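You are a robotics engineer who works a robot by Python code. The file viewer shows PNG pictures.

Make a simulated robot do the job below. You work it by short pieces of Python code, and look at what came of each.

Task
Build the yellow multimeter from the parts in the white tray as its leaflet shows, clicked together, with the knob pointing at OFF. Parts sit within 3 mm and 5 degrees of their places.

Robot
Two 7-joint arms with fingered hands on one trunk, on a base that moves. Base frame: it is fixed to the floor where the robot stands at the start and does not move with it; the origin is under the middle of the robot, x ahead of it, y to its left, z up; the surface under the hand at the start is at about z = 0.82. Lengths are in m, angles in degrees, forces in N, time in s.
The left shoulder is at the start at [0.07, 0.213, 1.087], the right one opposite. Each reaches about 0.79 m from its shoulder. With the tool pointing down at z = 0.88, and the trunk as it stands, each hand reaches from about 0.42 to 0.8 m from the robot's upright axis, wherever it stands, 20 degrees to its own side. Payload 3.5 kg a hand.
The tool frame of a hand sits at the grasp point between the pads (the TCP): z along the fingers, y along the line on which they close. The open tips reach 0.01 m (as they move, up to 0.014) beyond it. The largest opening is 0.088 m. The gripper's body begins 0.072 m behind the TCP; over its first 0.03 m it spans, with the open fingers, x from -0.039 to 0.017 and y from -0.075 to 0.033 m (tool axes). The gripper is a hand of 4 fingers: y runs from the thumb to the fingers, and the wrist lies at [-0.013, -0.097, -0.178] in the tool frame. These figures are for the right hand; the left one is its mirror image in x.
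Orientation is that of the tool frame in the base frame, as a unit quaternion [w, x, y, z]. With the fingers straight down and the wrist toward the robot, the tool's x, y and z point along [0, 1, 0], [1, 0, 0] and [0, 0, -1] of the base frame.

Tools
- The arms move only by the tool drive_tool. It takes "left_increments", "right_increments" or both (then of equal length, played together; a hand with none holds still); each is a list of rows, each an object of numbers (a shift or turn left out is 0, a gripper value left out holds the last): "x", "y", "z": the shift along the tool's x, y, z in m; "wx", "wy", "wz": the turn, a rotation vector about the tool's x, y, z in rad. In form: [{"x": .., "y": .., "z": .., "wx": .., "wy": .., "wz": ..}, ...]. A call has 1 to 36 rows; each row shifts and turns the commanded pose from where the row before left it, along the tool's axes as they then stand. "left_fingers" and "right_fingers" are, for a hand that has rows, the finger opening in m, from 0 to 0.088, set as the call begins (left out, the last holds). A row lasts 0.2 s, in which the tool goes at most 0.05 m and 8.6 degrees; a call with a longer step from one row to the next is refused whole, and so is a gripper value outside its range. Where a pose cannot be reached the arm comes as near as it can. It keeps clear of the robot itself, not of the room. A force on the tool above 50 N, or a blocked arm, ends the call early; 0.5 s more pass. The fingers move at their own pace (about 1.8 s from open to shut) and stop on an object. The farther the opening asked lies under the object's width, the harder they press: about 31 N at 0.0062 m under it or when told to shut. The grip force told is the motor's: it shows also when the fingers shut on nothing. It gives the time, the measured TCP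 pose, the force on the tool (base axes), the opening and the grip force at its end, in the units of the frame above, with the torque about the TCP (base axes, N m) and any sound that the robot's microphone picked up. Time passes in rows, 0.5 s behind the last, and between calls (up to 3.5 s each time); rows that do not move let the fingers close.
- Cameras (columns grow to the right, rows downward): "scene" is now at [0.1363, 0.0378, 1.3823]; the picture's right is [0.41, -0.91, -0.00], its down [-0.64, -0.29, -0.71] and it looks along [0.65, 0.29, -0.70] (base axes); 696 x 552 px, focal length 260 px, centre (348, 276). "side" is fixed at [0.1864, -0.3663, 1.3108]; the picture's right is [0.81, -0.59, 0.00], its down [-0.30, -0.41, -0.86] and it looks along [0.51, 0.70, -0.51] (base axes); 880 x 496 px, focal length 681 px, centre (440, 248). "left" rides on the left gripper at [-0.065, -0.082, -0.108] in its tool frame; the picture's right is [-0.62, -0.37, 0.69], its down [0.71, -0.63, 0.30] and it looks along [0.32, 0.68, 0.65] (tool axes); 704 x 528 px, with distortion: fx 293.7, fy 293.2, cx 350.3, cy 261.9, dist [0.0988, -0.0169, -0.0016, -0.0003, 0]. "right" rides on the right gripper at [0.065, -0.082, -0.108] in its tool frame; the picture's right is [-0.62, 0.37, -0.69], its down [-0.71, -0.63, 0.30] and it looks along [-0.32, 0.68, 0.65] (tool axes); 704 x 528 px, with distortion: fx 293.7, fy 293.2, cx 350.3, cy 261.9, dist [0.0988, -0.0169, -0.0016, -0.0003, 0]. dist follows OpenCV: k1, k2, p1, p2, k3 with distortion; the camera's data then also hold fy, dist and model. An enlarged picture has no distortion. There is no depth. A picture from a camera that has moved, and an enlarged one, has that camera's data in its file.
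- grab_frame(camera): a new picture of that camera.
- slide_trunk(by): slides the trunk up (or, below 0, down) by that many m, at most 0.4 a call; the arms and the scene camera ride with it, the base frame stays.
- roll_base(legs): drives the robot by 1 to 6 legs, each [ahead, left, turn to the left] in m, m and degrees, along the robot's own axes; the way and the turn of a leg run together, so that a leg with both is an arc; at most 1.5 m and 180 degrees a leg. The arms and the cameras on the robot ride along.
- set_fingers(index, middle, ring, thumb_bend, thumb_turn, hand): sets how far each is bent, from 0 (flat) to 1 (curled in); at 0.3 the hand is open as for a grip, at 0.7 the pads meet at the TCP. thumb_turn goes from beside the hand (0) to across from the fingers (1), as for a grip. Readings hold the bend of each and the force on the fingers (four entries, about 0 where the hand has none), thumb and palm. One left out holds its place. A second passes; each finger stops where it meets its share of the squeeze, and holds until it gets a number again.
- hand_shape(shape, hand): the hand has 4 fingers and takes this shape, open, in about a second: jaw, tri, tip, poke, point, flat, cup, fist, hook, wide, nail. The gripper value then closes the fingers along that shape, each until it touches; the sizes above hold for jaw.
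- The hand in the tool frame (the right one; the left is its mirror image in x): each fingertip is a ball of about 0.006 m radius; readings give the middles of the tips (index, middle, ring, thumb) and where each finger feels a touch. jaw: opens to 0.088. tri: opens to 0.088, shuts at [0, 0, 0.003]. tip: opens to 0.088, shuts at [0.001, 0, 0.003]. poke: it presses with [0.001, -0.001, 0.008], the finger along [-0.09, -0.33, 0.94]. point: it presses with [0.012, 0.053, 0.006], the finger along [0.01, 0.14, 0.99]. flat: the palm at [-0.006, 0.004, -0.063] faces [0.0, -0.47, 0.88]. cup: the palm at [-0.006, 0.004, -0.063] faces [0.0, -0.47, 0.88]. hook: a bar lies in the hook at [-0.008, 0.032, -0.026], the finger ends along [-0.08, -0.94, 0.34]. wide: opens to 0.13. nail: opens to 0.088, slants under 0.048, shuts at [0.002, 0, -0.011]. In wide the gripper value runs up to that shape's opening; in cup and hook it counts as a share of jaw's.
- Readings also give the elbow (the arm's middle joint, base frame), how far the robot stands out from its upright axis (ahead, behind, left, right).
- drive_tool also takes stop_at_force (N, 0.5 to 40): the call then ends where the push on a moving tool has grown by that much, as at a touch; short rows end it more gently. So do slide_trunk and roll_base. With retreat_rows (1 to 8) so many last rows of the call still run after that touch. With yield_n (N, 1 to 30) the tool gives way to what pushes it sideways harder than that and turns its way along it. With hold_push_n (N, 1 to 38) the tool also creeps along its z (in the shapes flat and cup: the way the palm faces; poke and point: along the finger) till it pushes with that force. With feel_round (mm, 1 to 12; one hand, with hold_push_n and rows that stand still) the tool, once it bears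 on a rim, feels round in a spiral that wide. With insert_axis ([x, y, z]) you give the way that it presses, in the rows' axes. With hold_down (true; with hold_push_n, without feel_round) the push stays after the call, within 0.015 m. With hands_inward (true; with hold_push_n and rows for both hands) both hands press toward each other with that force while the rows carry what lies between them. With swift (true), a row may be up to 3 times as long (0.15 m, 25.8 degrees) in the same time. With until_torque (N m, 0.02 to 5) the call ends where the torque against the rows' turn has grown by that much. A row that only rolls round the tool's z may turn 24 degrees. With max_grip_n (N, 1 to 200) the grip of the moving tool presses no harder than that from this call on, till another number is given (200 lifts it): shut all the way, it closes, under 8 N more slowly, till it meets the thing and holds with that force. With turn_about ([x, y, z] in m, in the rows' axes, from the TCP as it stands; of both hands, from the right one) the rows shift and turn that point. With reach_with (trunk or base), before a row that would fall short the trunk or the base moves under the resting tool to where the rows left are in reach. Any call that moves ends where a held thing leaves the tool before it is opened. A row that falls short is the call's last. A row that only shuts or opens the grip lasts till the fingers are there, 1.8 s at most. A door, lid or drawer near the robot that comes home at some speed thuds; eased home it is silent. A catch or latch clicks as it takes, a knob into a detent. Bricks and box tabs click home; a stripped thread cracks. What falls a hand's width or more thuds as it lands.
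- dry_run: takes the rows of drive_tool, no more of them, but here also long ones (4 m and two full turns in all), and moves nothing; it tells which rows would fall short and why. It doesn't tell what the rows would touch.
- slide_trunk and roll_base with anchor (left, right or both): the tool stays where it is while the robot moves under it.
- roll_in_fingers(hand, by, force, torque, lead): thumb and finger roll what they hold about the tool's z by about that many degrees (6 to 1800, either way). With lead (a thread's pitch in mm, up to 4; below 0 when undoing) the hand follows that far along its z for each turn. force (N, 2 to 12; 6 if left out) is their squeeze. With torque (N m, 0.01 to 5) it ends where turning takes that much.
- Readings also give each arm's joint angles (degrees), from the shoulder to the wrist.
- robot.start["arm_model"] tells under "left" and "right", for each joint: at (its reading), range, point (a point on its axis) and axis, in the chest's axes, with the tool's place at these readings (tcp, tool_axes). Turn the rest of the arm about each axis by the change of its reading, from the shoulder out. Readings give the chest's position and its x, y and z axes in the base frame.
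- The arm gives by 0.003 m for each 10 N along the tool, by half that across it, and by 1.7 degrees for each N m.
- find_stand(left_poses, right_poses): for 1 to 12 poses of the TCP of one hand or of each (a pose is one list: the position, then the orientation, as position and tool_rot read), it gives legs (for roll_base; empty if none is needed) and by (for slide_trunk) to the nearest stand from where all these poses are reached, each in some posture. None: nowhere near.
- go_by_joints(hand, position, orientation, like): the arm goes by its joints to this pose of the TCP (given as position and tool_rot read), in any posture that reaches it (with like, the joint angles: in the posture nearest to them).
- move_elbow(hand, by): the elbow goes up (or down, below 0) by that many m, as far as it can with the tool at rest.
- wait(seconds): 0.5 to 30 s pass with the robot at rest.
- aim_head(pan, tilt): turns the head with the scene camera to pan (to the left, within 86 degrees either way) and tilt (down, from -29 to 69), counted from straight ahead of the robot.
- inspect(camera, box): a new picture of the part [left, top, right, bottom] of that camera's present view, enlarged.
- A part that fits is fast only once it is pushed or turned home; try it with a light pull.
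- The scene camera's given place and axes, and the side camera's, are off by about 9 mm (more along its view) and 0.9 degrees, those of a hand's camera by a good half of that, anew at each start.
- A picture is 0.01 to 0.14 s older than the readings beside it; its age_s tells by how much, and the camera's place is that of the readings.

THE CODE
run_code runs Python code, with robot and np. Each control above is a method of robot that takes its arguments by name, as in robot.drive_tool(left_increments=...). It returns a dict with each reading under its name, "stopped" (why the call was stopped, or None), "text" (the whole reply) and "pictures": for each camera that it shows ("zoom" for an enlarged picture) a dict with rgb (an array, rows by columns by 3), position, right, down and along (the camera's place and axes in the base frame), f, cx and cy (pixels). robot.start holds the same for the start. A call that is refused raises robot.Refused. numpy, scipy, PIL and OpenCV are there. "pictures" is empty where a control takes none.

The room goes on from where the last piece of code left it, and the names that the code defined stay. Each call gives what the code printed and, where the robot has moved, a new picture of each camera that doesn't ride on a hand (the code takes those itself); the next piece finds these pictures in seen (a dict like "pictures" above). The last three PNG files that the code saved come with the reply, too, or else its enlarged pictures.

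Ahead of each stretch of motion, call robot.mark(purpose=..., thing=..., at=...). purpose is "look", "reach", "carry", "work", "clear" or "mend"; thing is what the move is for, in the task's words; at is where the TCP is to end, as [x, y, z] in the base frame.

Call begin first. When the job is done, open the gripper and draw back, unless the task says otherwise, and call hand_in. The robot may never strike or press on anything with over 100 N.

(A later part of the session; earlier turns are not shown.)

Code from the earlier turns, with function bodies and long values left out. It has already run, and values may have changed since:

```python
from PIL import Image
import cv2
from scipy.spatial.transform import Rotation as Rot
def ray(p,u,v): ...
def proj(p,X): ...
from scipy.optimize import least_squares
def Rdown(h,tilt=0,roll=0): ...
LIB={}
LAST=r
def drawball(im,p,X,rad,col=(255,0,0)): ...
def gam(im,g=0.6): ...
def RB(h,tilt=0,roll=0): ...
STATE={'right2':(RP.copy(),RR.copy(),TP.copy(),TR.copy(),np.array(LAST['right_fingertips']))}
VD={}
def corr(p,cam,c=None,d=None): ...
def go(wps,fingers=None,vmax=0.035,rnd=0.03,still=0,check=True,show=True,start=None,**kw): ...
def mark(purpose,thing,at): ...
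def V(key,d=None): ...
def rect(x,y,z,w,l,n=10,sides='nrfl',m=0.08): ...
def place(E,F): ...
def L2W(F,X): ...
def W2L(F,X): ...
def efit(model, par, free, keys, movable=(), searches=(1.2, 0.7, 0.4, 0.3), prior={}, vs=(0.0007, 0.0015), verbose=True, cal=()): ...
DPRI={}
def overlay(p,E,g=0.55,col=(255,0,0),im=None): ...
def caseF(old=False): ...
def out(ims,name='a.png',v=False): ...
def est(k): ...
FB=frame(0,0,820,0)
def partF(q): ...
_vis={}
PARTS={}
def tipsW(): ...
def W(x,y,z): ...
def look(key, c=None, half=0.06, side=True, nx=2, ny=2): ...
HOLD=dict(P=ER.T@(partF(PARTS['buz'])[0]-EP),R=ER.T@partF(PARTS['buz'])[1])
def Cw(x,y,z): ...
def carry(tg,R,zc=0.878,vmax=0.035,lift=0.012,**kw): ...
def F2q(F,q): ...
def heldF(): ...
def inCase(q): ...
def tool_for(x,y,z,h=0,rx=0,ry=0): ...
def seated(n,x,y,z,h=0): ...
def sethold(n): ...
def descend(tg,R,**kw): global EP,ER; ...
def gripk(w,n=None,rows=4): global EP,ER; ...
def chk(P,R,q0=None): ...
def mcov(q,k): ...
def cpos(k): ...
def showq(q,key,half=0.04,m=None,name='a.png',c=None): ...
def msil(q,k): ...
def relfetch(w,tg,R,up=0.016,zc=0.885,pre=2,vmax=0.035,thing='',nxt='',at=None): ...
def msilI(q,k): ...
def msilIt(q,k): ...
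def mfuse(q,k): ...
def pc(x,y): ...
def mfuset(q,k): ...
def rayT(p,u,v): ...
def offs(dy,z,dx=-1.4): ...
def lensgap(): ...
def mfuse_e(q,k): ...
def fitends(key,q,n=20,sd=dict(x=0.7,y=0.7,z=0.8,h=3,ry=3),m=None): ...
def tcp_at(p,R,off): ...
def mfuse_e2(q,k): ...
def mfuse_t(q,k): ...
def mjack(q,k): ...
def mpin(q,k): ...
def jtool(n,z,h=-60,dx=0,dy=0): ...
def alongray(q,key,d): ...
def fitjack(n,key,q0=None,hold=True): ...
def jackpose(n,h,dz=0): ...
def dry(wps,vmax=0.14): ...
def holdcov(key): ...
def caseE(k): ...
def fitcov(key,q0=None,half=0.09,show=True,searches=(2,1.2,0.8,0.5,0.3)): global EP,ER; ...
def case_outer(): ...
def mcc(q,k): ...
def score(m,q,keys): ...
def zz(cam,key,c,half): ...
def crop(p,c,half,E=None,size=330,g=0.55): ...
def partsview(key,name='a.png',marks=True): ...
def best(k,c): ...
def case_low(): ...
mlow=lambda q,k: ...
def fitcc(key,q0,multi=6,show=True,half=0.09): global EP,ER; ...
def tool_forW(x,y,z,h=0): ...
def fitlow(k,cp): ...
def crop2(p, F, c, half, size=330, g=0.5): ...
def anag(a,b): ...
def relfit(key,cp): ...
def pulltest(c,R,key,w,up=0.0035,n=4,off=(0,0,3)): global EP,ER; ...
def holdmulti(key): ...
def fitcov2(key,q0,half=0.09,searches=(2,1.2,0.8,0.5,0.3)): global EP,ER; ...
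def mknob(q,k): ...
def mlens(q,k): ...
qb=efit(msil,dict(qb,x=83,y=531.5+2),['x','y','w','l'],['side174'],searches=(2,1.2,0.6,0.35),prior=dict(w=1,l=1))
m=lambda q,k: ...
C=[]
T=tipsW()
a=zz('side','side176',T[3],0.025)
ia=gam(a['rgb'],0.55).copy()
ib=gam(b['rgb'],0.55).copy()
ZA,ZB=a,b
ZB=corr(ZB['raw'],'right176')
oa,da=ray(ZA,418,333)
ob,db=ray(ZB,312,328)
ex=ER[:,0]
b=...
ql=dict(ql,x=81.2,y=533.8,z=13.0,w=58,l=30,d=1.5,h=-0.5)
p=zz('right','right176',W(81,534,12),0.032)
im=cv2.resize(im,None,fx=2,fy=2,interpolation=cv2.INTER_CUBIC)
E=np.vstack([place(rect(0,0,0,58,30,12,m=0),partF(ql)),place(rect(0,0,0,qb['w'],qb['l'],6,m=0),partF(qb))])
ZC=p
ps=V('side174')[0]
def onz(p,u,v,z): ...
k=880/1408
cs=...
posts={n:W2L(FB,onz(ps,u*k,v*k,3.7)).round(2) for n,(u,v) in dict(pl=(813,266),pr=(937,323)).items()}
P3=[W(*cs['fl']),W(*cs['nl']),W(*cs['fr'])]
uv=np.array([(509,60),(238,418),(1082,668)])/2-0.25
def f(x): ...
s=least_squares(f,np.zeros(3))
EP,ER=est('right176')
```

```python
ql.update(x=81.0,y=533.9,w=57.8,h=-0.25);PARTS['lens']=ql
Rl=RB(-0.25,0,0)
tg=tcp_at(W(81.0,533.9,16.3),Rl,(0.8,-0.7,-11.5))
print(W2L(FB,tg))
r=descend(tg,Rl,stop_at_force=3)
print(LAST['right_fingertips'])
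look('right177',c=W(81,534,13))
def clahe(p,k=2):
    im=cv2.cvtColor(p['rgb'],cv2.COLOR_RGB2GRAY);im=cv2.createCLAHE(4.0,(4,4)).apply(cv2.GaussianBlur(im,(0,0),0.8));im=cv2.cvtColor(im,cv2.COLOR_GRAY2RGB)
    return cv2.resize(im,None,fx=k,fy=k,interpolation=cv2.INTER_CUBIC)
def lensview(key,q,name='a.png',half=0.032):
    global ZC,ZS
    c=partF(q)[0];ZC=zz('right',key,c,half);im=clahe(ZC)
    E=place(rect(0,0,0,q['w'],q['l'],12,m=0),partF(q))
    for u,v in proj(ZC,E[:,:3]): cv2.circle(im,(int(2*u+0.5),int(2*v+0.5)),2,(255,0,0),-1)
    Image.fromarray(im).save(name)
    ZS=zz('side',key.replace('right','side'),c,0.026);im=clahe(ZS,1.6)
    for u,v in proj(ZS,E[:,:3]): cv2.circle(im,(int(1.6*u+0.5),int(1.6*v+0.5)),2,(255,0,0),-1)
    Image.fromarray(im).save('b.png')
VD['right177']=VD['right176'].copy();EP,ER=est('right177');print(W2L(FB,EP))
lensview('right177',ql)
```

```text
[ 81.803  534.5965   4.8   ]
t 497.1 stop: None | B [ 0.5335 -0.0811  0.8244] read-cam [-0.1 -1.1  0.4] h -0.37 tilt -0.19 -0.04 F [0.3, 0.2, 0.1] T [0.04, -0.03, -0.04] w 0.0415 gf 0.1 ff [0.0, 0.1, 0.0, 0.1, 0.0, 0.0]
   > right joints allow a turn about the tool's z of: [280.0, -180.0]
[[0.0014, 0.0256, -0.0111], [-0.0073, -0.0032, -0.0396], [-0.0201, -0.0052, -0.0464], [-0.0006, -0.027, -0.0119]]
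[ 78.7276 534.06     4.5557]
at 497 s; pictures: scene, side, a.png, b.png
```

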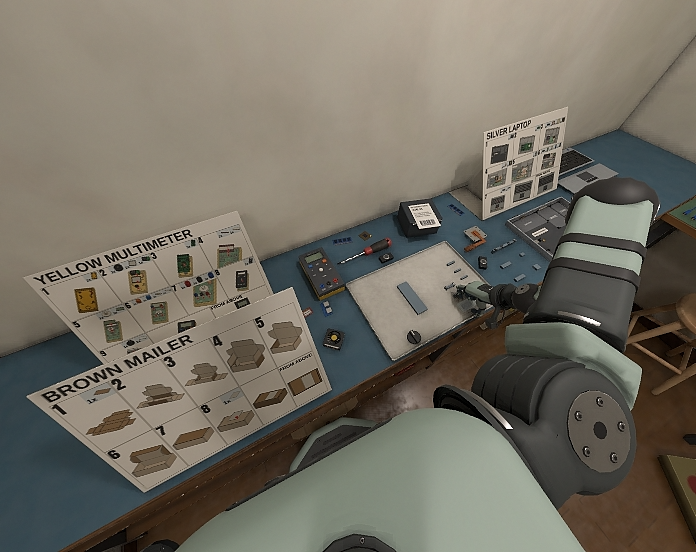

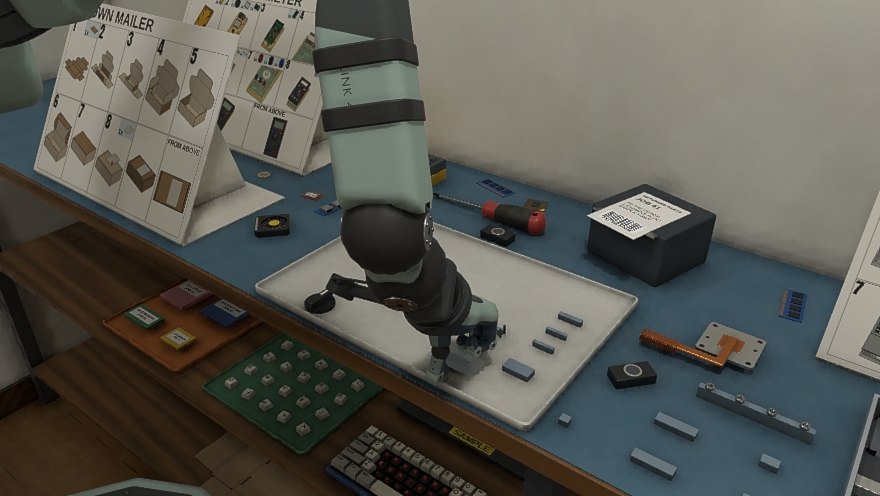

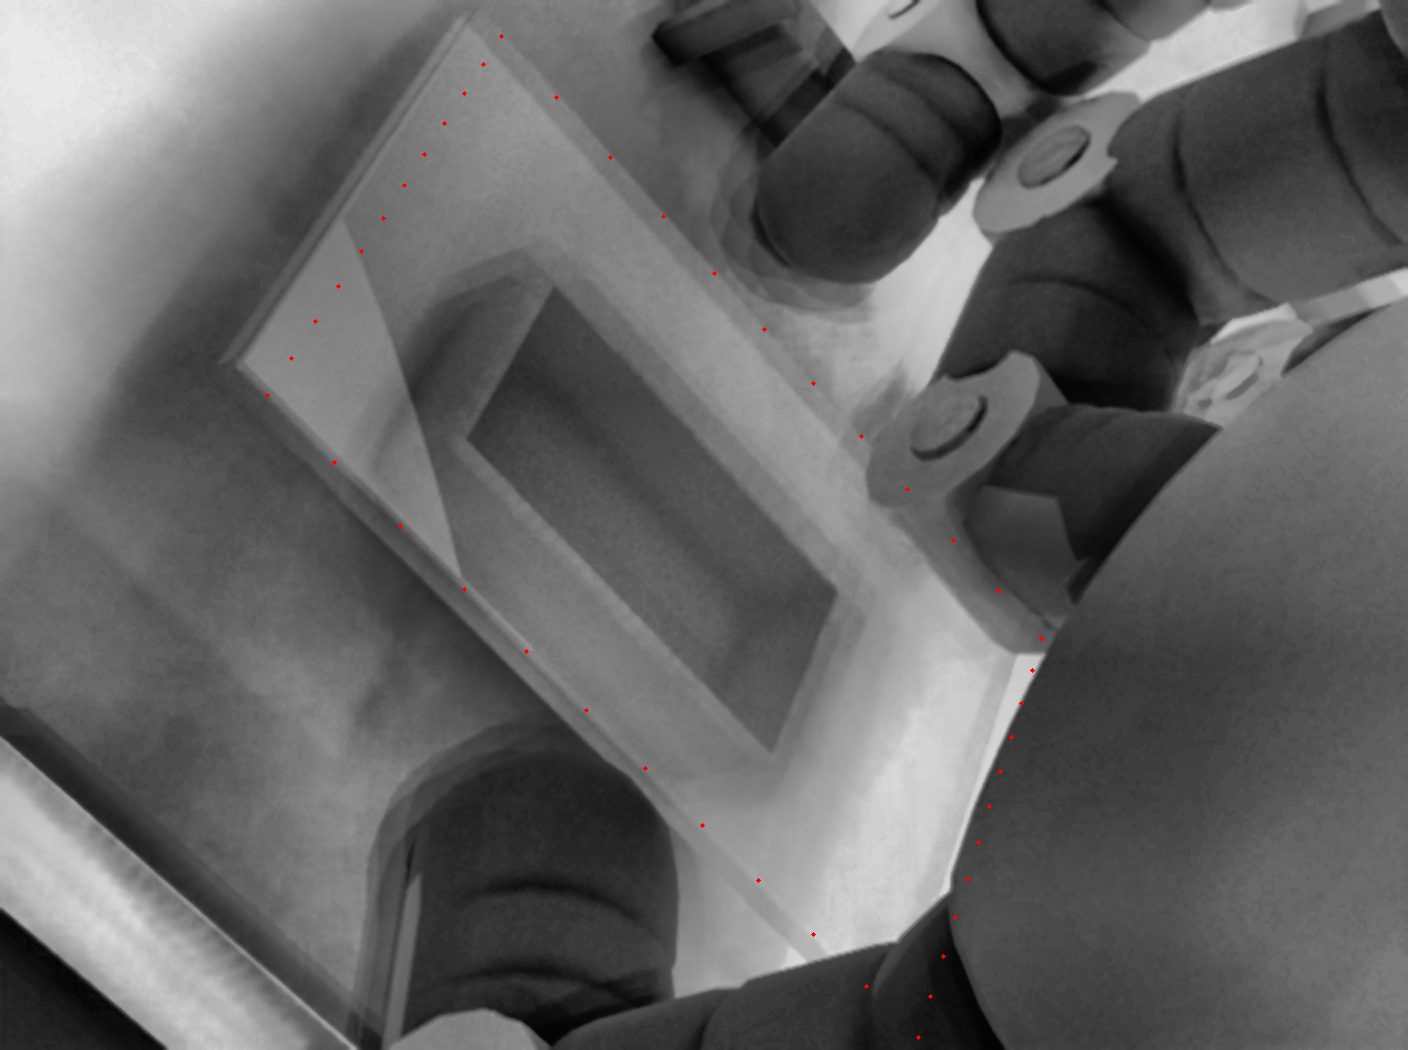

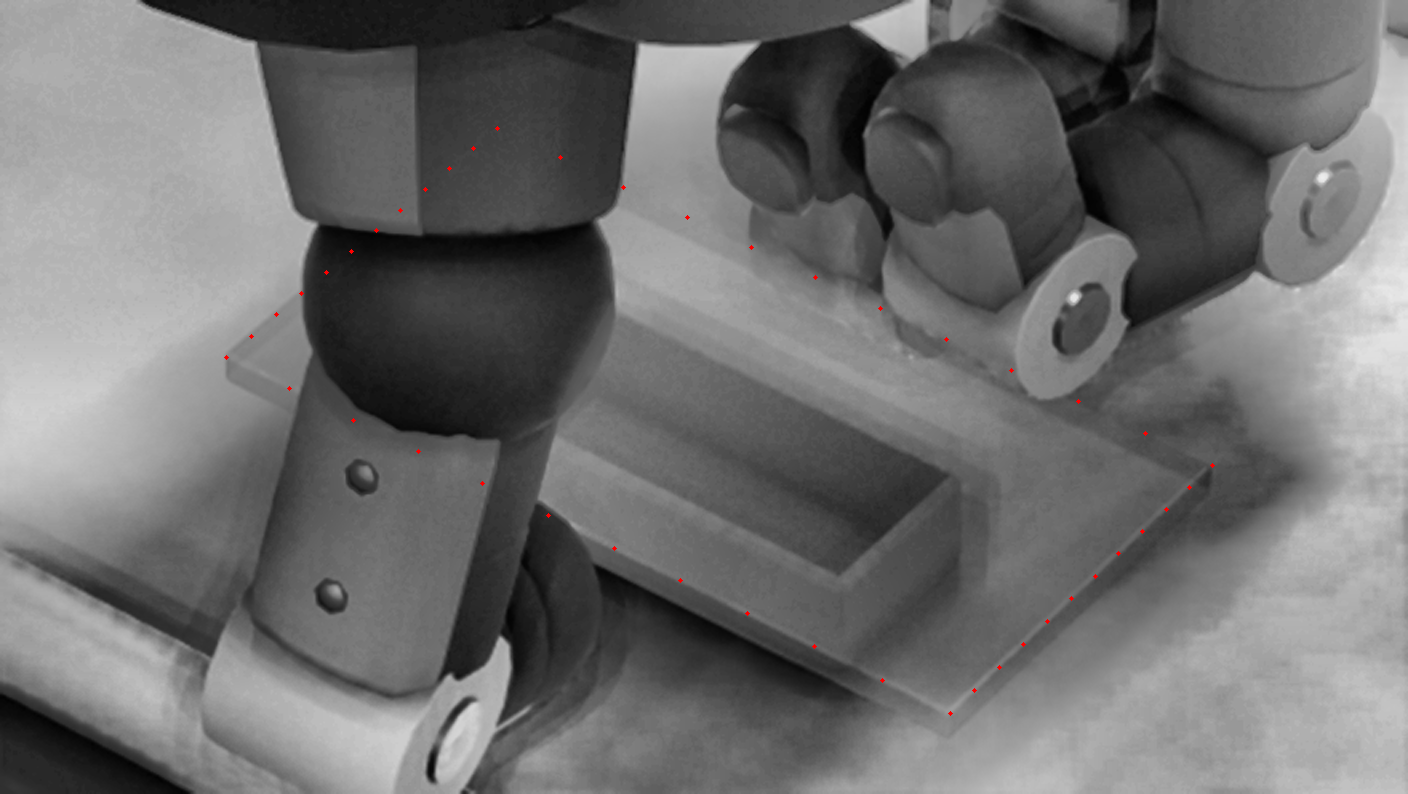

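```python
Z176=corr(ZC['raw'],'right177')  # placeholder
# block corners from the earlier hand view (lens corners solved there)
p176=None
for t in LIB['right176']: pass
raw177=ZC['raw']
def pnp(raw,key,P3,uv,sd=1.5):
    def f(x):
        p=corr(raw,key,d=np.r_[x[:3]/1000,0,0,0]);return np.r_[(proj(p,np.array(P3))-uv).ravel()/1.2,(x[:3]-DPRI[key][:3]*1000)/sd]
    s=least_squares(f,np.zeros(3));print(s.x.round(2),s.fun.round(1));VD[key]=np.r_[s.x/1000,0,0,0]
Fb=partF(dict(qb,x=81.3,y=533.7))
bl=[L2W(Fb,[sx*14.6,sy*6.1,0]) for sx,sy in ((-1,1),(-1,-1),(1,1),(1,-1))]
P3=[W(*cs['fl']),W(*cs['nl'])]+bl
uv=np.array([(470,24),(237,365),(554,287),(467,438),(838,592),(772,750)])/2-0.25
pnp(raw177,'right177',P3,uv);EP,ER=est('right177');print(W2L(FB,EP),[W2L(partF(ql),t).round(1) for t in tipsW()[[0,3]]])
# thumb hub from both views as a cross-check
oa,da=ray(ZS,463/1.6,742/1.6)
hub=EP+ER@np.array([-0.0006-0.0075,-0.0437,-0.0183]);print(proj(ZS,hub)*1.6)
T=tipsW();a=zz('side','side177',T[3],0.018);b=zz('right','right177',T[0],0.014)
ia=gam(a['rgb'],0.5).copy();drawball(ia,a,T[3],0.006,(0,255,0));ib=gam(b['rgb'],0.5).copy();drawball(ib,b,T[0],0.006,(0,255,0))
out([ia[:,90:790],ib[16:512]],'a.png')
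```

```text
[-0.88  0.69  2.14] [ 1.8 -1.8 -0.1  1.1 -1.2  0.7  0.2 -1.2 -1.3  1.2  0.5 -0.1 -0.6  0.9  1.3]
[ 80.1665 532.851    6.5529] [array([-2.2, 24.5,  4.7]), array([ -0.3, -28.1,   5.4])]
[[391.1939 686.0758]]
at 497 s; pictures: a.png
```

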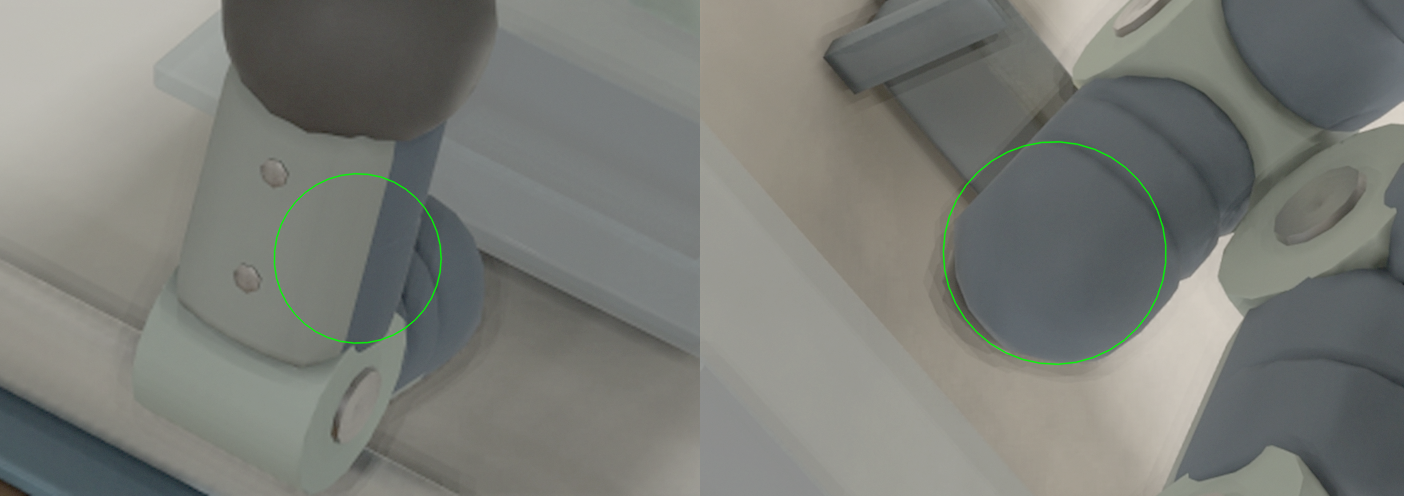

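```python
def hubtool(key,p,u,v,xt,hw=0.0073):
    P,R=est(key);o,d=ray(corr(p['raw'],key),u,v);o=R.T@(o-P);d=R.T@d
    X=o+d*((xt+hw-o[0])/d[0]);return X-np.array([2*hw,0,0])
Hr=hubtool('right176',ZB,312,328,-0.0006);print(Hr*1000)
def f(x):
    d=np.r_[x[:3]/1000,0,0,0];p=corr(raw177,'right177',d=d);VD['right177']=d;P,R=est('right177')
    return np.r_[(proj(p,np.array(P3))-uv).ravel()/2.0,(x[:3]-DPRI['right177'][:3]*1000)/1.5,(proj(ZS,P+R@Hr)[0]-np.array([463,742])/1.6)/5]
s=least_squares(f,np.zeros(3));print(s.x.round(2),s.fun.round(1));f(s.x)
EP,ER=est('right177');print(W2L(FB,EP),[W2L(partF(ql),t).round(1) for t in tipsW()[[0,3]]])
T=tipsW();a=zz('side','side177',T[3],0.018)
ia=gam(a['rgb'],0.5).copy();drawball(ia,a,T[3],0.006,(0,255,0));out([ia],'a.png')
```

```text
[ -7.9    -45.1664 -20.6327]
[ 2.24 -0.37 -1.31] [ 0.5 -4.7 -3.  -0.2 -0.6 -1.  -0.5 -0.9  1.5  1.9  2.3  2.4  1.5  0.2 -1.  -4.7 -5.1]
[ 82.114  535.5045   3.1094] [array([-0.2, 27.2,  1.3]), array([  1.6, -25.4,   1.9])]
at 497 s; pictures: a.png
```

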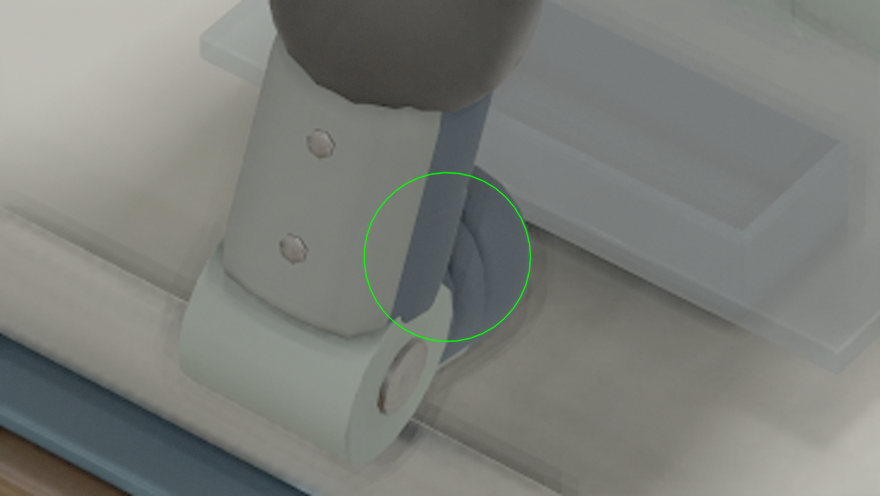

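```python
VD['right177'][:3]=VD['right177'][:3]*0.7+DPRI['right177'][:3]*0.3;EP,ER=est('right177')
r=gripk(0.020,4.5,rows=7)
sethold('lens')
mark("carry","clear lens",Cw(0,54,32))
r=go([(EP+[0,0,0.012],ER)],vmax=0.004,rnd=0.001,check=False,still=1)
print(LAST['right_fingertips'],LAST.get('right_touch'))
look('right178',c=EP+[0,0,0.008])
VD['right178']=DPRI['right178'].copy();EP,ER=est('right178')
q=F2q(heldF(),PARTS['lens']);lensview('right178',q)
```

```text
t 499.2 stop: None | B [ 0.5335 -0.0837  0.8249] read-cam [-0.9  1.5 -0.3] h -0.28 tilt -0.27 -0.01 F [-0.2, -0.9, 1.6] T [0.0, 0.0, 0.0] w 0.0261 gf 2.9 ff [2.9, 0.1, 0.0, 0.0, 3.8, 0.1]
   > right joints allow a turn about the tool's z of: [280.0, -180.0]
tips [[0.0017, 0.0171, -0.011], [-0.0064, -0.003, -0.0444], [-0.0217, -0.0056, -0.0509], [0.0006, -0.0218, -0.0112]] {'right_touch': [[0.0026, 0.0131, -0.0101], None, None, [0.0011, -0.0172, -0.0099]]}
hold [ 0.98 -0.9  -9.43]
t 500.7 stop: None | B [ 0.5345 -0.0825  0.8355] read-cam [-0.5 -1.   0.1] h -0.42 tilt -0.33 -0.10 F [0.1, -0.8, 0.7] T [0.05, 0.03, 0.0] w 0.0255 gf 2.4 ff [2.4, 0.1, 0.0, 0.1, 2.4, 0.1]
   > right joints allow a turn about the tool's z of: [280.0, -180.0]
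[[0.0027, 0.0162, -0.0111], [-0.0064, -0.003, -0.0444], [-0.0217, -0.0056, -0.0509], [0.0006, -0.0218, -0.0112]] [[0.0018, 0.0128, -0.0107], None, None, [-0.0005, -0.0171, -0.0059]]
at 501 s; pictures: scene, side, a.png, b.png
```

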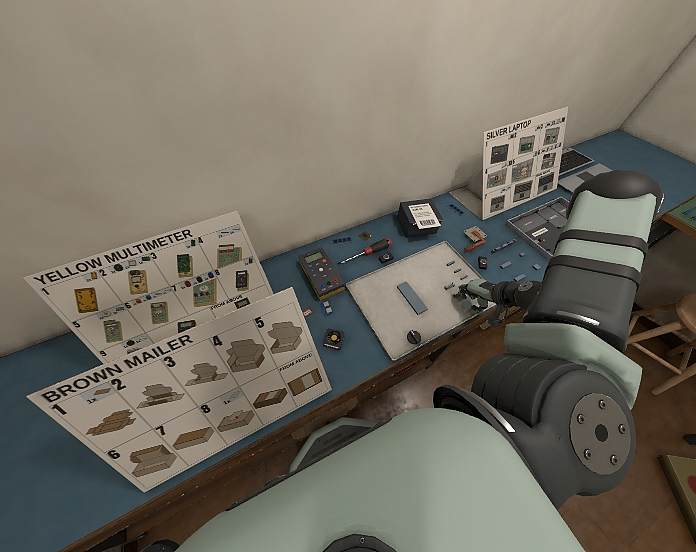

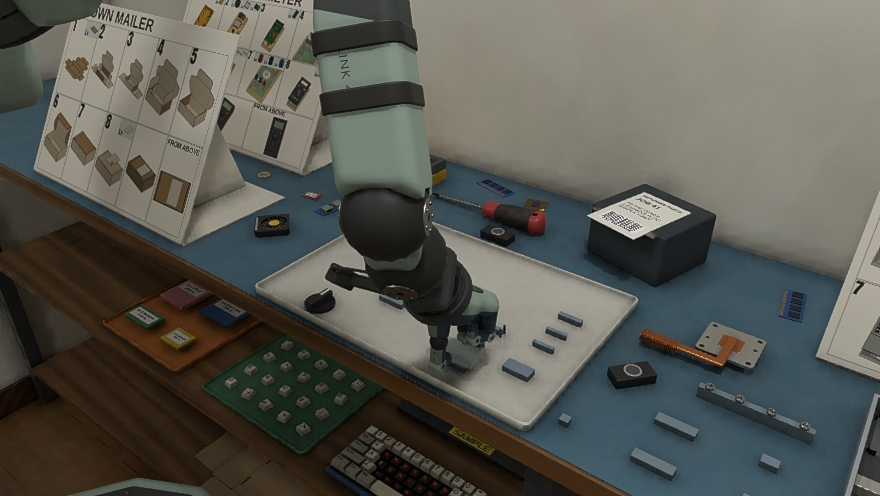

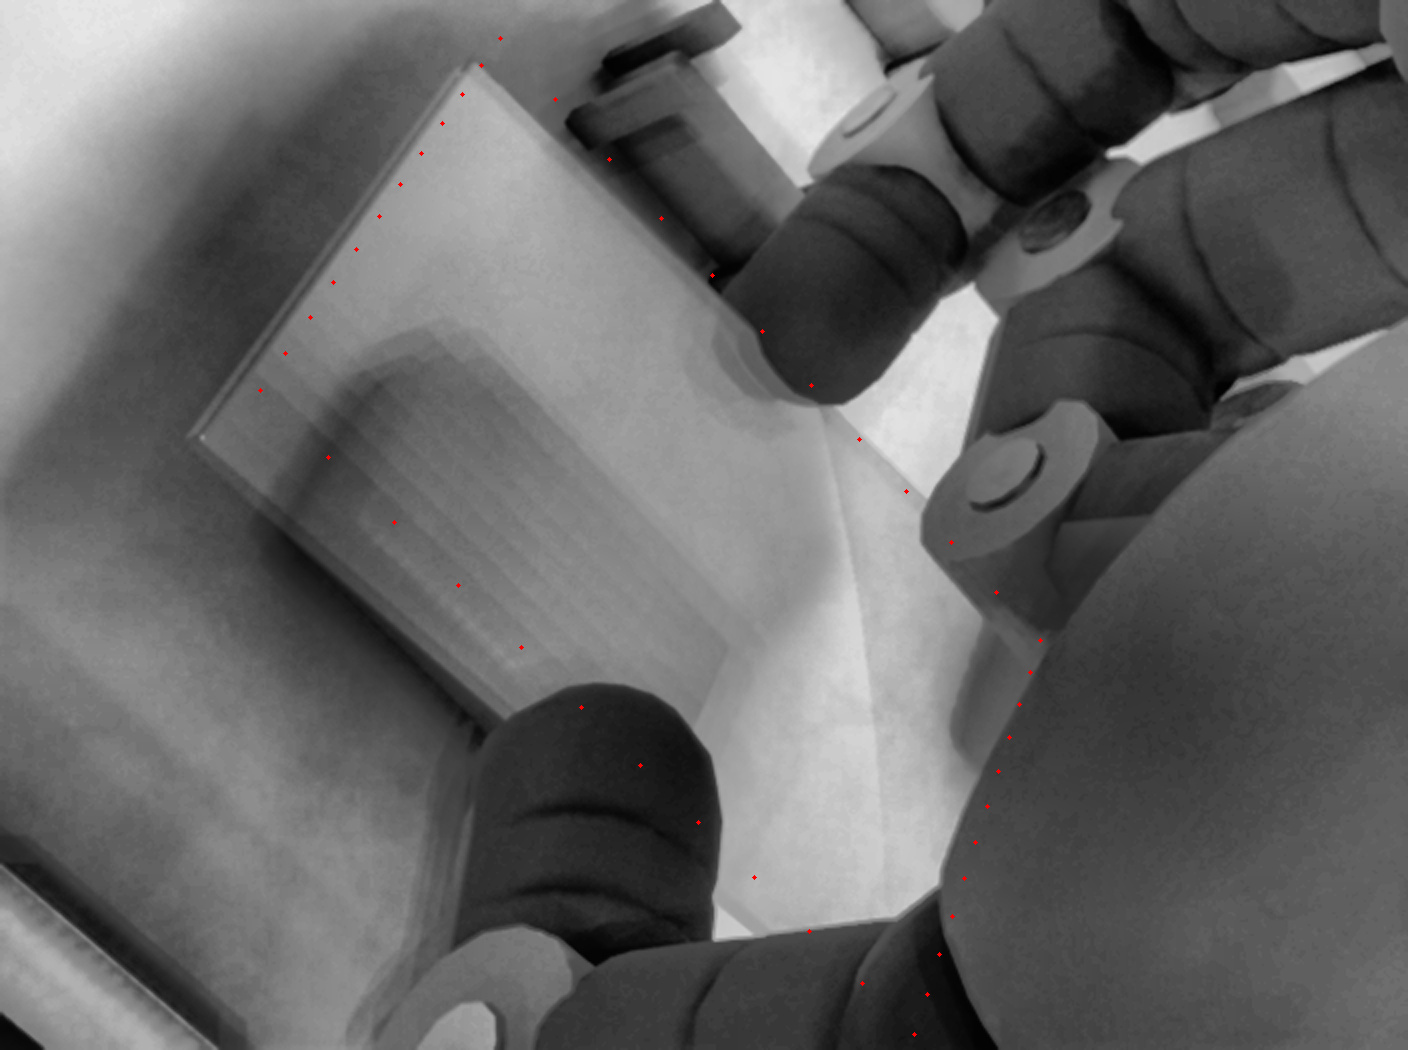

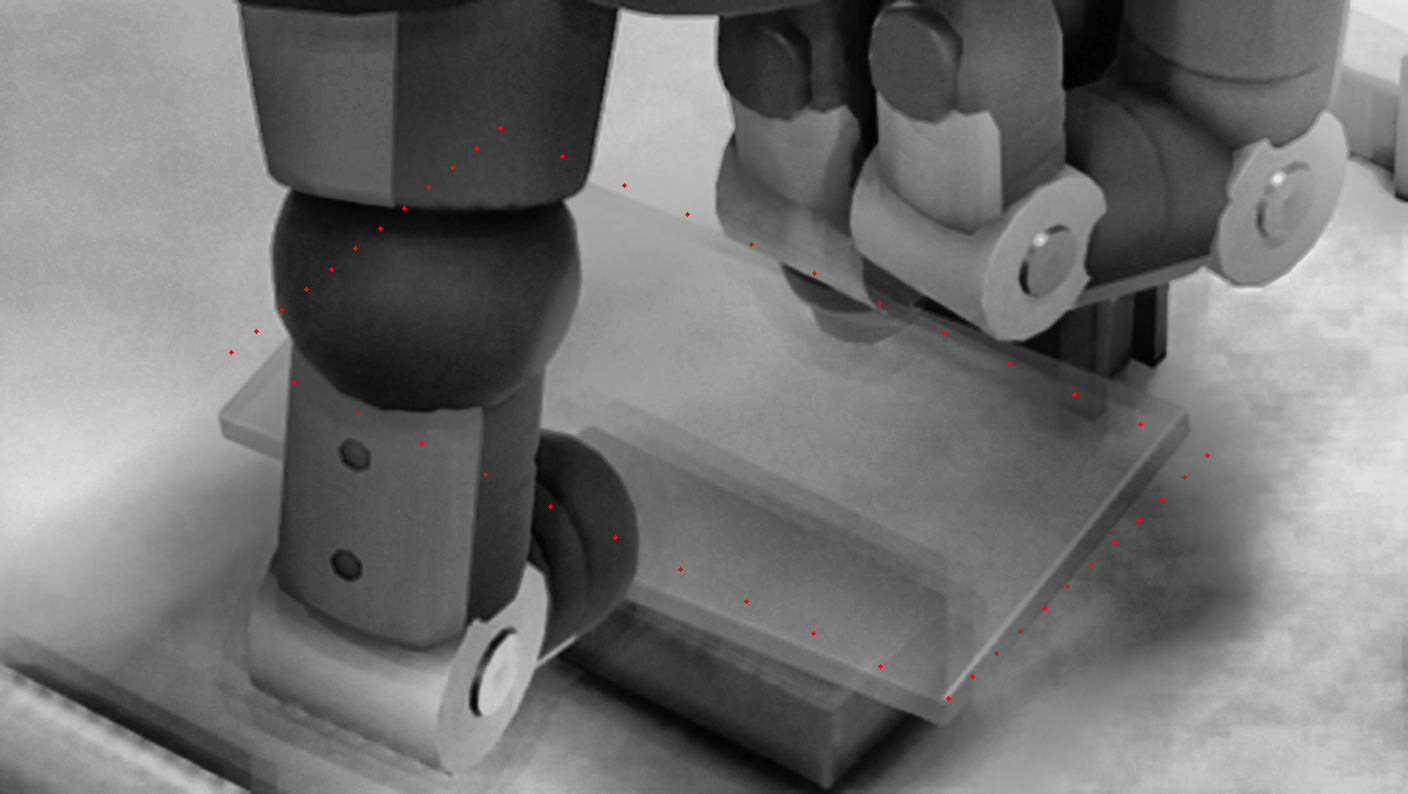

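```python
def lensfit(key,hand,side,q0,touch=True,sd=1.0,hub=None):
    global EP,ER
    cn=dict(fl=(-1,1),nl=(-1,-1),fr=(1,1),nr=(1,-1));fr=['x','y','z','h','rx','ry']
    def f(x):
        q=dict(q0);q.update(zip(fr,x[:6]));F=partF(q);d=np.r_[x[6:9]/1000,0,0,0];p=corr(ZC['raw'],key,d=d);VD[key]=d;P,R=est(key);res=[]
        pt=lambda n:L2W(F,[cn[n][0]*q['w']/2,cn[n][1]*q['l']/2,0])
        for n,uv in hand.items(): res+=list((proj(p,pt(n))[0]-(np.array(uv)/2-0.25))/1.5)
        for n,uv in side.items(): res+=list((proj(ZS,pt(n))[0]-(np.array(uv)/1.6-0.2))/1.5)
        res+=list((x[6:9]-DPRI[key][:3]*1000)/sd)
        if touch:
            T=LAST['right_touch'];a=W2L(F,P+R@np.array(T[0]));b=W2L(F,P+R@np.array(T[3]))
            res+=[(a[1]-15)/0.8,(a[2]+0.7)/0.8,(b[1]+15)/0.8,(b[2]+0.9)/0.8]
        return np.array(res)
    s=least_squares(f,np.r_[[q0[k] for k in fr],DPRI[key][:3]*1000]);r=f(s.x);print(r.round(1))
    q=dict(q0);q.update(zip(fr,map(float,s.x[:6])));EP,ER=est(key);F=partF(q);HOLD.update(P=ER.T@(F[0]-EP),R=ER.T@F[1])
    print({k:round(q[k],2) for k in fr},'hold',(HOLD['P']*1000).round(2),[W2L(F,t).round(1) for t in tipsW()[[0,3]]]);return q
q=lensfit('right178',dict(fl=(476,66),nl=(202,438)),dict(nl=(221,414),fr=(1186,413),nr=(947,699)),q)
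```

```text
[-0.6 -1.5  0.5  1.2 -0.5  0.2  2.4 -0.4 -1.9  0.3  0.2  0.9  0.1  0.1  1.2 -0.3 -0.4]
{'x': 81.41, 'y': 532.31, 'z': 24.38, 'h': 0.98, 'rx': 6.88, 'ry': -4.52} hold [ 0.79 -2.14 -8.79] [array([-1.4, 18.5,  0.3]), array([ -0. , -19.3,   4.7])]
at 501 s; pictures: none, as the robot has not moved
```

```python
tg,Rt=tool_for(0,54,52,0,6.0,0)
print(Rot.from_matrix(Rdown(0).T@Rt).as_euler('ZXY',degrees=True),chk(tg,Rt))
mark("carry","clear lens",tool_for(0,54,41,0,6,0)[0])
r=carry(tg,Rt,zc=0.875,vmax=0.022,lift=0.010)
print(LAST['right_fingertips'],LAST.get('right_touch'))
look('right179',c=Cw(0,40,36))
EP,ER=est('right179')
def locfix(key):
    global EP,ER
    Fc=caseF();qc=seated('cov',0,0.1,35.95);c=W2L(Fc,cpos(key))
    E=np.vstack([mcov(qc,key),place(np.vstack([rect(0,54,36,63,34.8,16,'l',m=0.1),rect(0,54,36,54,26,16,'fr',m=0.05)]),Fc)])
    C=[]
    for d in ([0,0,0],[1,0,0],[-1,0,0],[0,1,0],[0,-1,0],[0,0,1],[0,0,-1]):
        VD[key]=DPRI[key].copy();VD[key][:3]+=np.array(d)*0.0012
        efit(lambda q,k:E,{},[],[key],[key],searches=(2,1.2,0.6,0.35),verbose=False);C.append((score(lambda q,k:E,{},[key]),VD[key].copy()))
    C.sort(key=lambda a:-a[0]);VD[key]=C[0][1];EP,ER=est(key);print([round(c[0]) for c in C],'tool in case',W2L(Fc,EP).round(2),'vs read',((EP-STATE[key][0])*1000).round(1));return E
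E=locfix('right179')
q=F2q(heldF(),PARTS['lens']);print(*inCase(q));lensview('right179',q,half=0.04)
p=zz('right','right179',Cw(0,35,36),0.055);Image.fromarray(overlay(p,E,g=0.5)).resize((1056,792),Image.LANCZOS).save('c.png')
```

```text
[-15.848    0.6607   4.3846] (array([ 90.,  22.,  56.,  67.,  31.,  12., -41.]), np.float64(0.0), array([0.59, 0.12, 1.21]), array([0.8 , 0.23, 1.04]))
t 507.3 stop: None | B [0.8901 0.2542 0.8627] read-cam [-1.2 -0.3 -0.1] h -1.40 tilt 0.82 4.32 F [-0.5, -0.4, -0.2] T [-0.02, -0.02, -0.01] w 0.0255 gf 3.2 ff [2.3, 0.1, 0.0, 0.0, 2.5, 0.0]
   > right joints allow a turn about the tool's z of: [70.0, -60.0]
[[0.0027, 0.0162, -0.0111], [-0.0064, -0.003, -0.0444], [-0.0217, -0.0056, -0.0509], [0.0006, -0.0218, -0.0112]] [[0.0024, 0.0119, -0.0109], None, None, [-0.0023, -0.0166, -0.0045]]
[84, 71, 69, 56, 55, 55, 54] tool in case [-2.18 54.03 42.21] vs read [ 0.9  2.5 -0.4]
[-2.33 52.02 51.06] [0.23 5.85 0.  ]
at 507 s; pictures: scene, side, a.png, b.png, c.png
```

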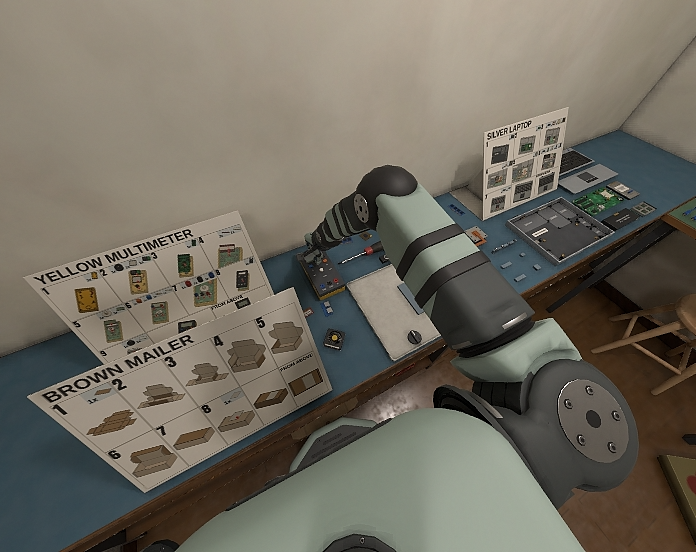

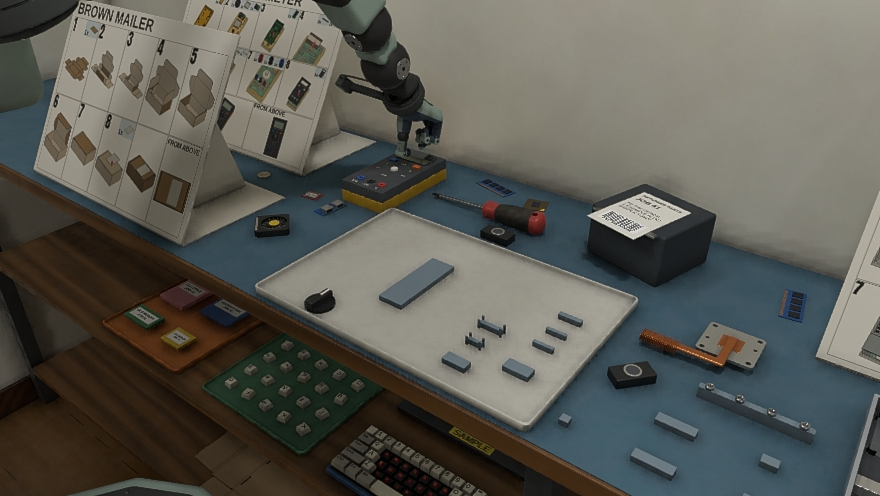

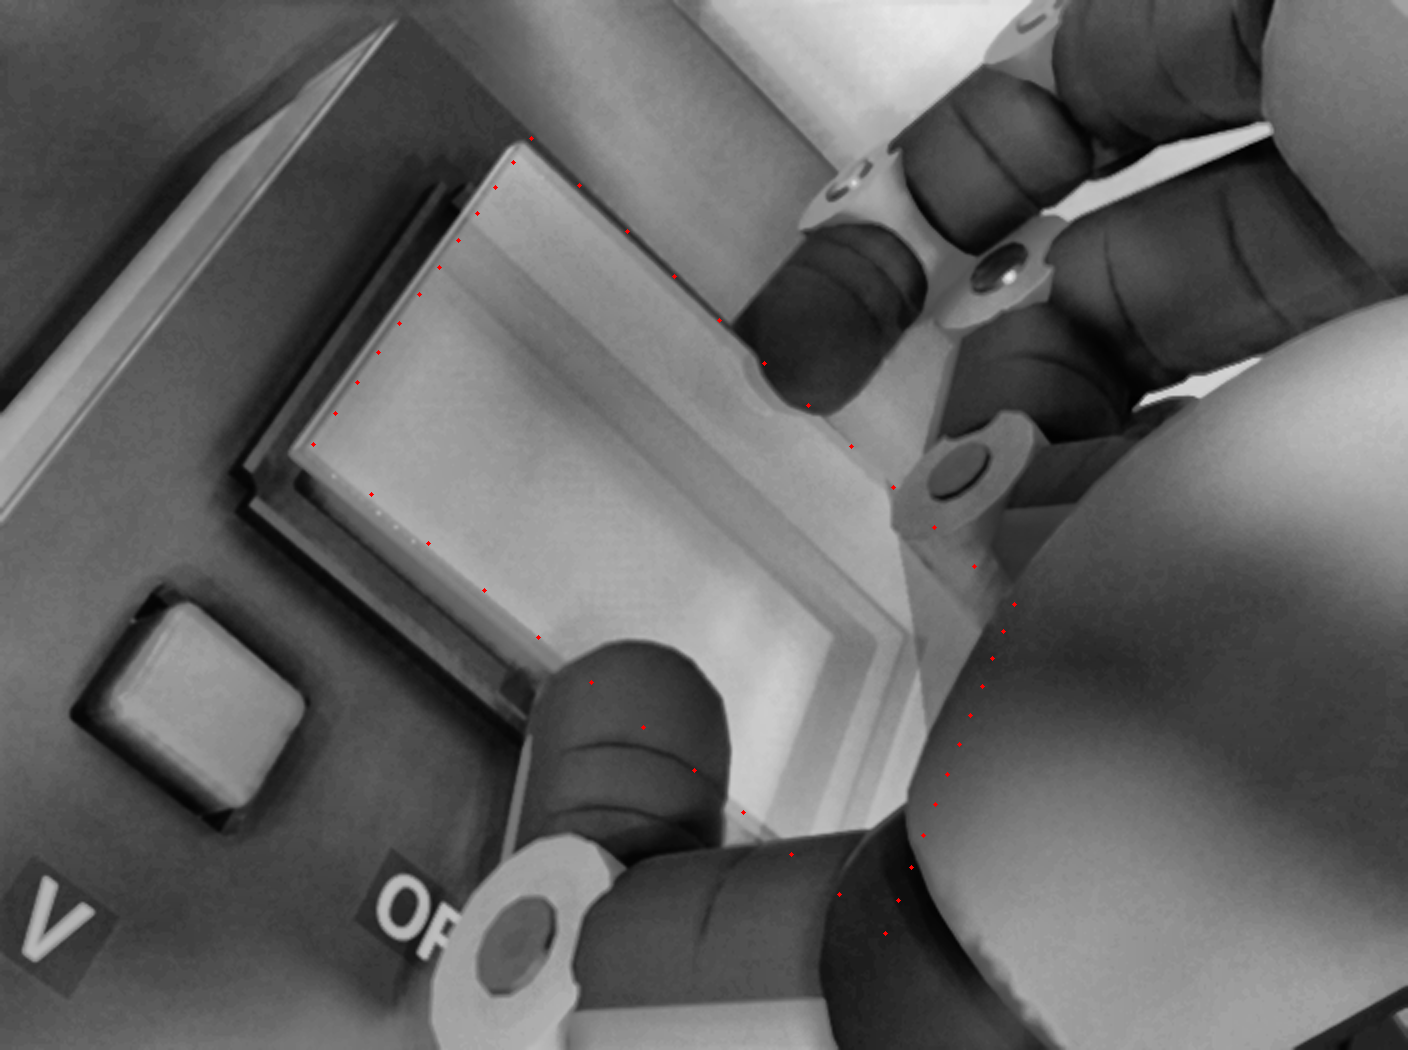

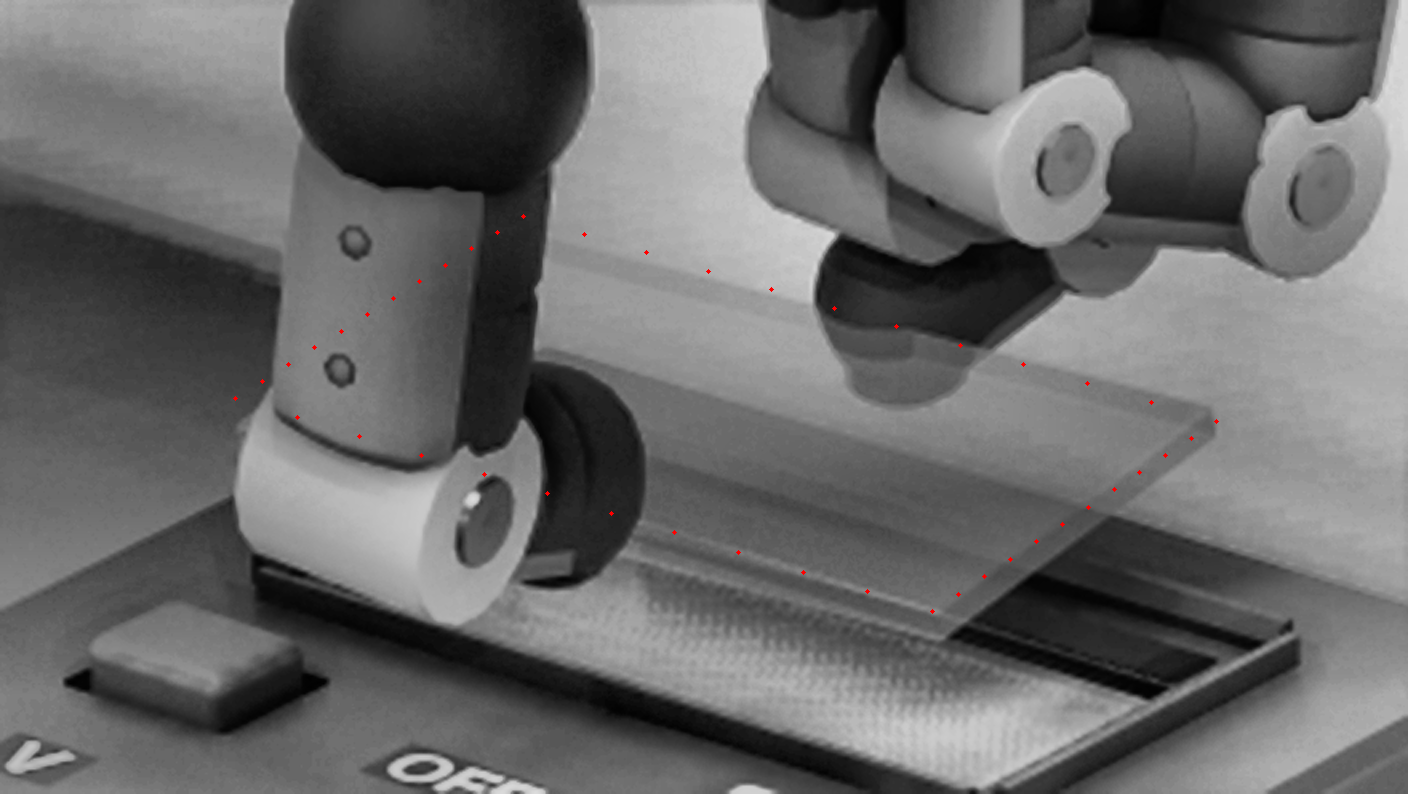

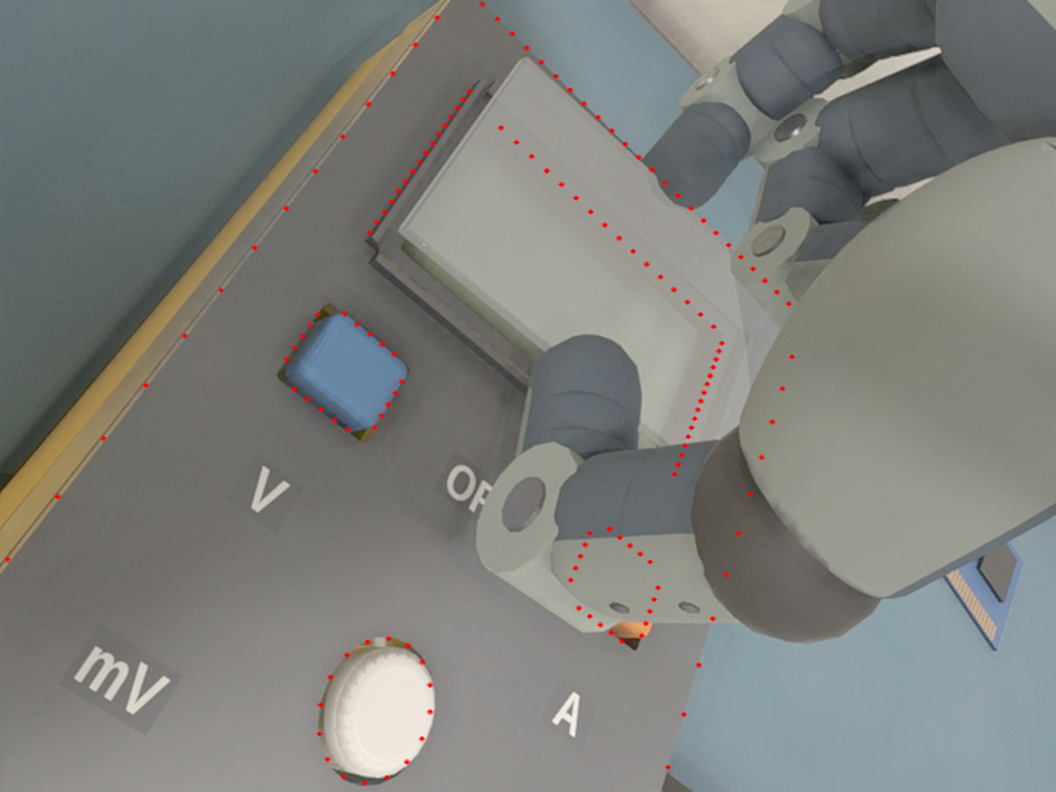

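```python
DPRI['right179']=VD['right179'].copy();rot179=VD['right179'][3:].copy()
def lensfit2(key,hand,side,q0,touch=True):
    cn=dict(fl=(-1,1),nl=(-1,-1),fr=(1,1),nr=(1,-1));fr=['x','y','z','h','rx','ry'];p=corr(ZC['raw'],key)
    def f(x):
        q=dict(q0);q.update(zip(fr,x[:6]));F=partF(q);res=[]
        pt=lambda n:L2W(F,[cn[n][0]*q['w']/2,cn[n][1]*q['l']/2,0])
        for n,uv in hand.items(): res+=list((proj(p,pt(n))[0]-(np.array(uv)/2-0.25))/1.5)
        for n,uv in side.items(): res+=list((proj(ZS,pt(n))[0]-(np.array(uv)/1.6-0.2))/2.0)
        if touch:
            T=LAST['right_touch'];a=W2L(F,EP+ER@np.array(T[0]));b=W2L(F,EP+ER@np.array(T[3]))
            res+=[(a[1]-15)/1.0,(a[2]+0.7)/1.0,(b[1]+15)/1.0,(b[2]+0.9)/1.0]
        return np.array(res)
    s=least_squares(f,[q0[k] for k in fr]);print(s.fun.round(1))
    q=dict(q0);q.update(zip(fr,map(float,s.x)));F=partF(q);HOLD.update(P=ER.T@(F[0]-EP),R=ER.T@F[1])
    print(*inCase(q),'hold',(HOLD['P']*1000).round(2),[W2L(F,t).round(1) for t in tipsW()[[0,3]]]);return q
q=lensfit2('right179',dict(fl=(523,141),nl=(303,452)),dict(fr=(1212,405),nr=(938,620)),q)
print([W2L(caseF(),t).round(1) for t in tipsW()[[0,3]]])
```

```text
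[ 0.7 -0.7 -0.9  0.7  0.5  0.3 -0.2 -0.3 -0.7  0.9 -0.  -0.9]
[-2.49 51.99 50.75] [ 1.07  8.8  -0.86] hold [ 0.93 -2.17 -8.47] [array([-0.9, 18.6, -0.3]), array([ -0.1, -18.9,   5.9])]
[array([-3.8, 70.4, 53.3]), array([-2.3, 32.4, 53.7])]
at 507 s; pictures: none, as the robot has not moved
```

```python
tg,Rt=tool_for(-0.3,53.9,44.5,0.1,8.8,0)
r=go([(np.r_[tg[:2],tg[2]+0.002],Rt),(tg,Rt)],vmax=0.003,rnd=0.001,check=False,stop_at_force=2.5,still=1)
print(LAST['right_fingertips'],LAST.get('right_touch'))
look('right180',c=Cw(0,40,36))
DPRI['right180']=(DPRI['right180']+DPRI['right179'])/2
E=locfix('right180')
q=F2q(heldF(),PARTS['lens']);print(*inCase(q));lensview('right180',q,half=0.04)
```

```text
t 508.7 stop: None | B [0.8924 0.2516 0.8574] read-cam [-1.7 -0.8 -1. ] h -2.39 tilt 0.71 4.75 F [0.4, -0.1, 0.1] T [-0.03, 0.04, -0.02] w 0.0255 gf 3.2 ff [2.2, 0.0, 0.1, 0.0, 2.4, 0.0]
   > right joints allow a turn about the tool's z of: [70.0, -60.0]
[[0.0027, 0.0162, -0.0111], [-0.0064, -0.003, -0.0444], [-0.0217, -0.0056, -0.0509], [0.0006, -0.0218, -0.0112]] [[0.002, 0.0124, -0.0113], None, None, [-0.0027, -0.017, -0.0047]]
[85, 84, 84, 84, 84, 83, 55] tool in case [ 0.86 56.31 36.25] vs read [ 1.4  2.5 -0.2]
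[ 0.57 54.26 44.79] [ 0.04  8.9  -0.46]
at 509 s; pictures: scene, side, a.png, b.png
```

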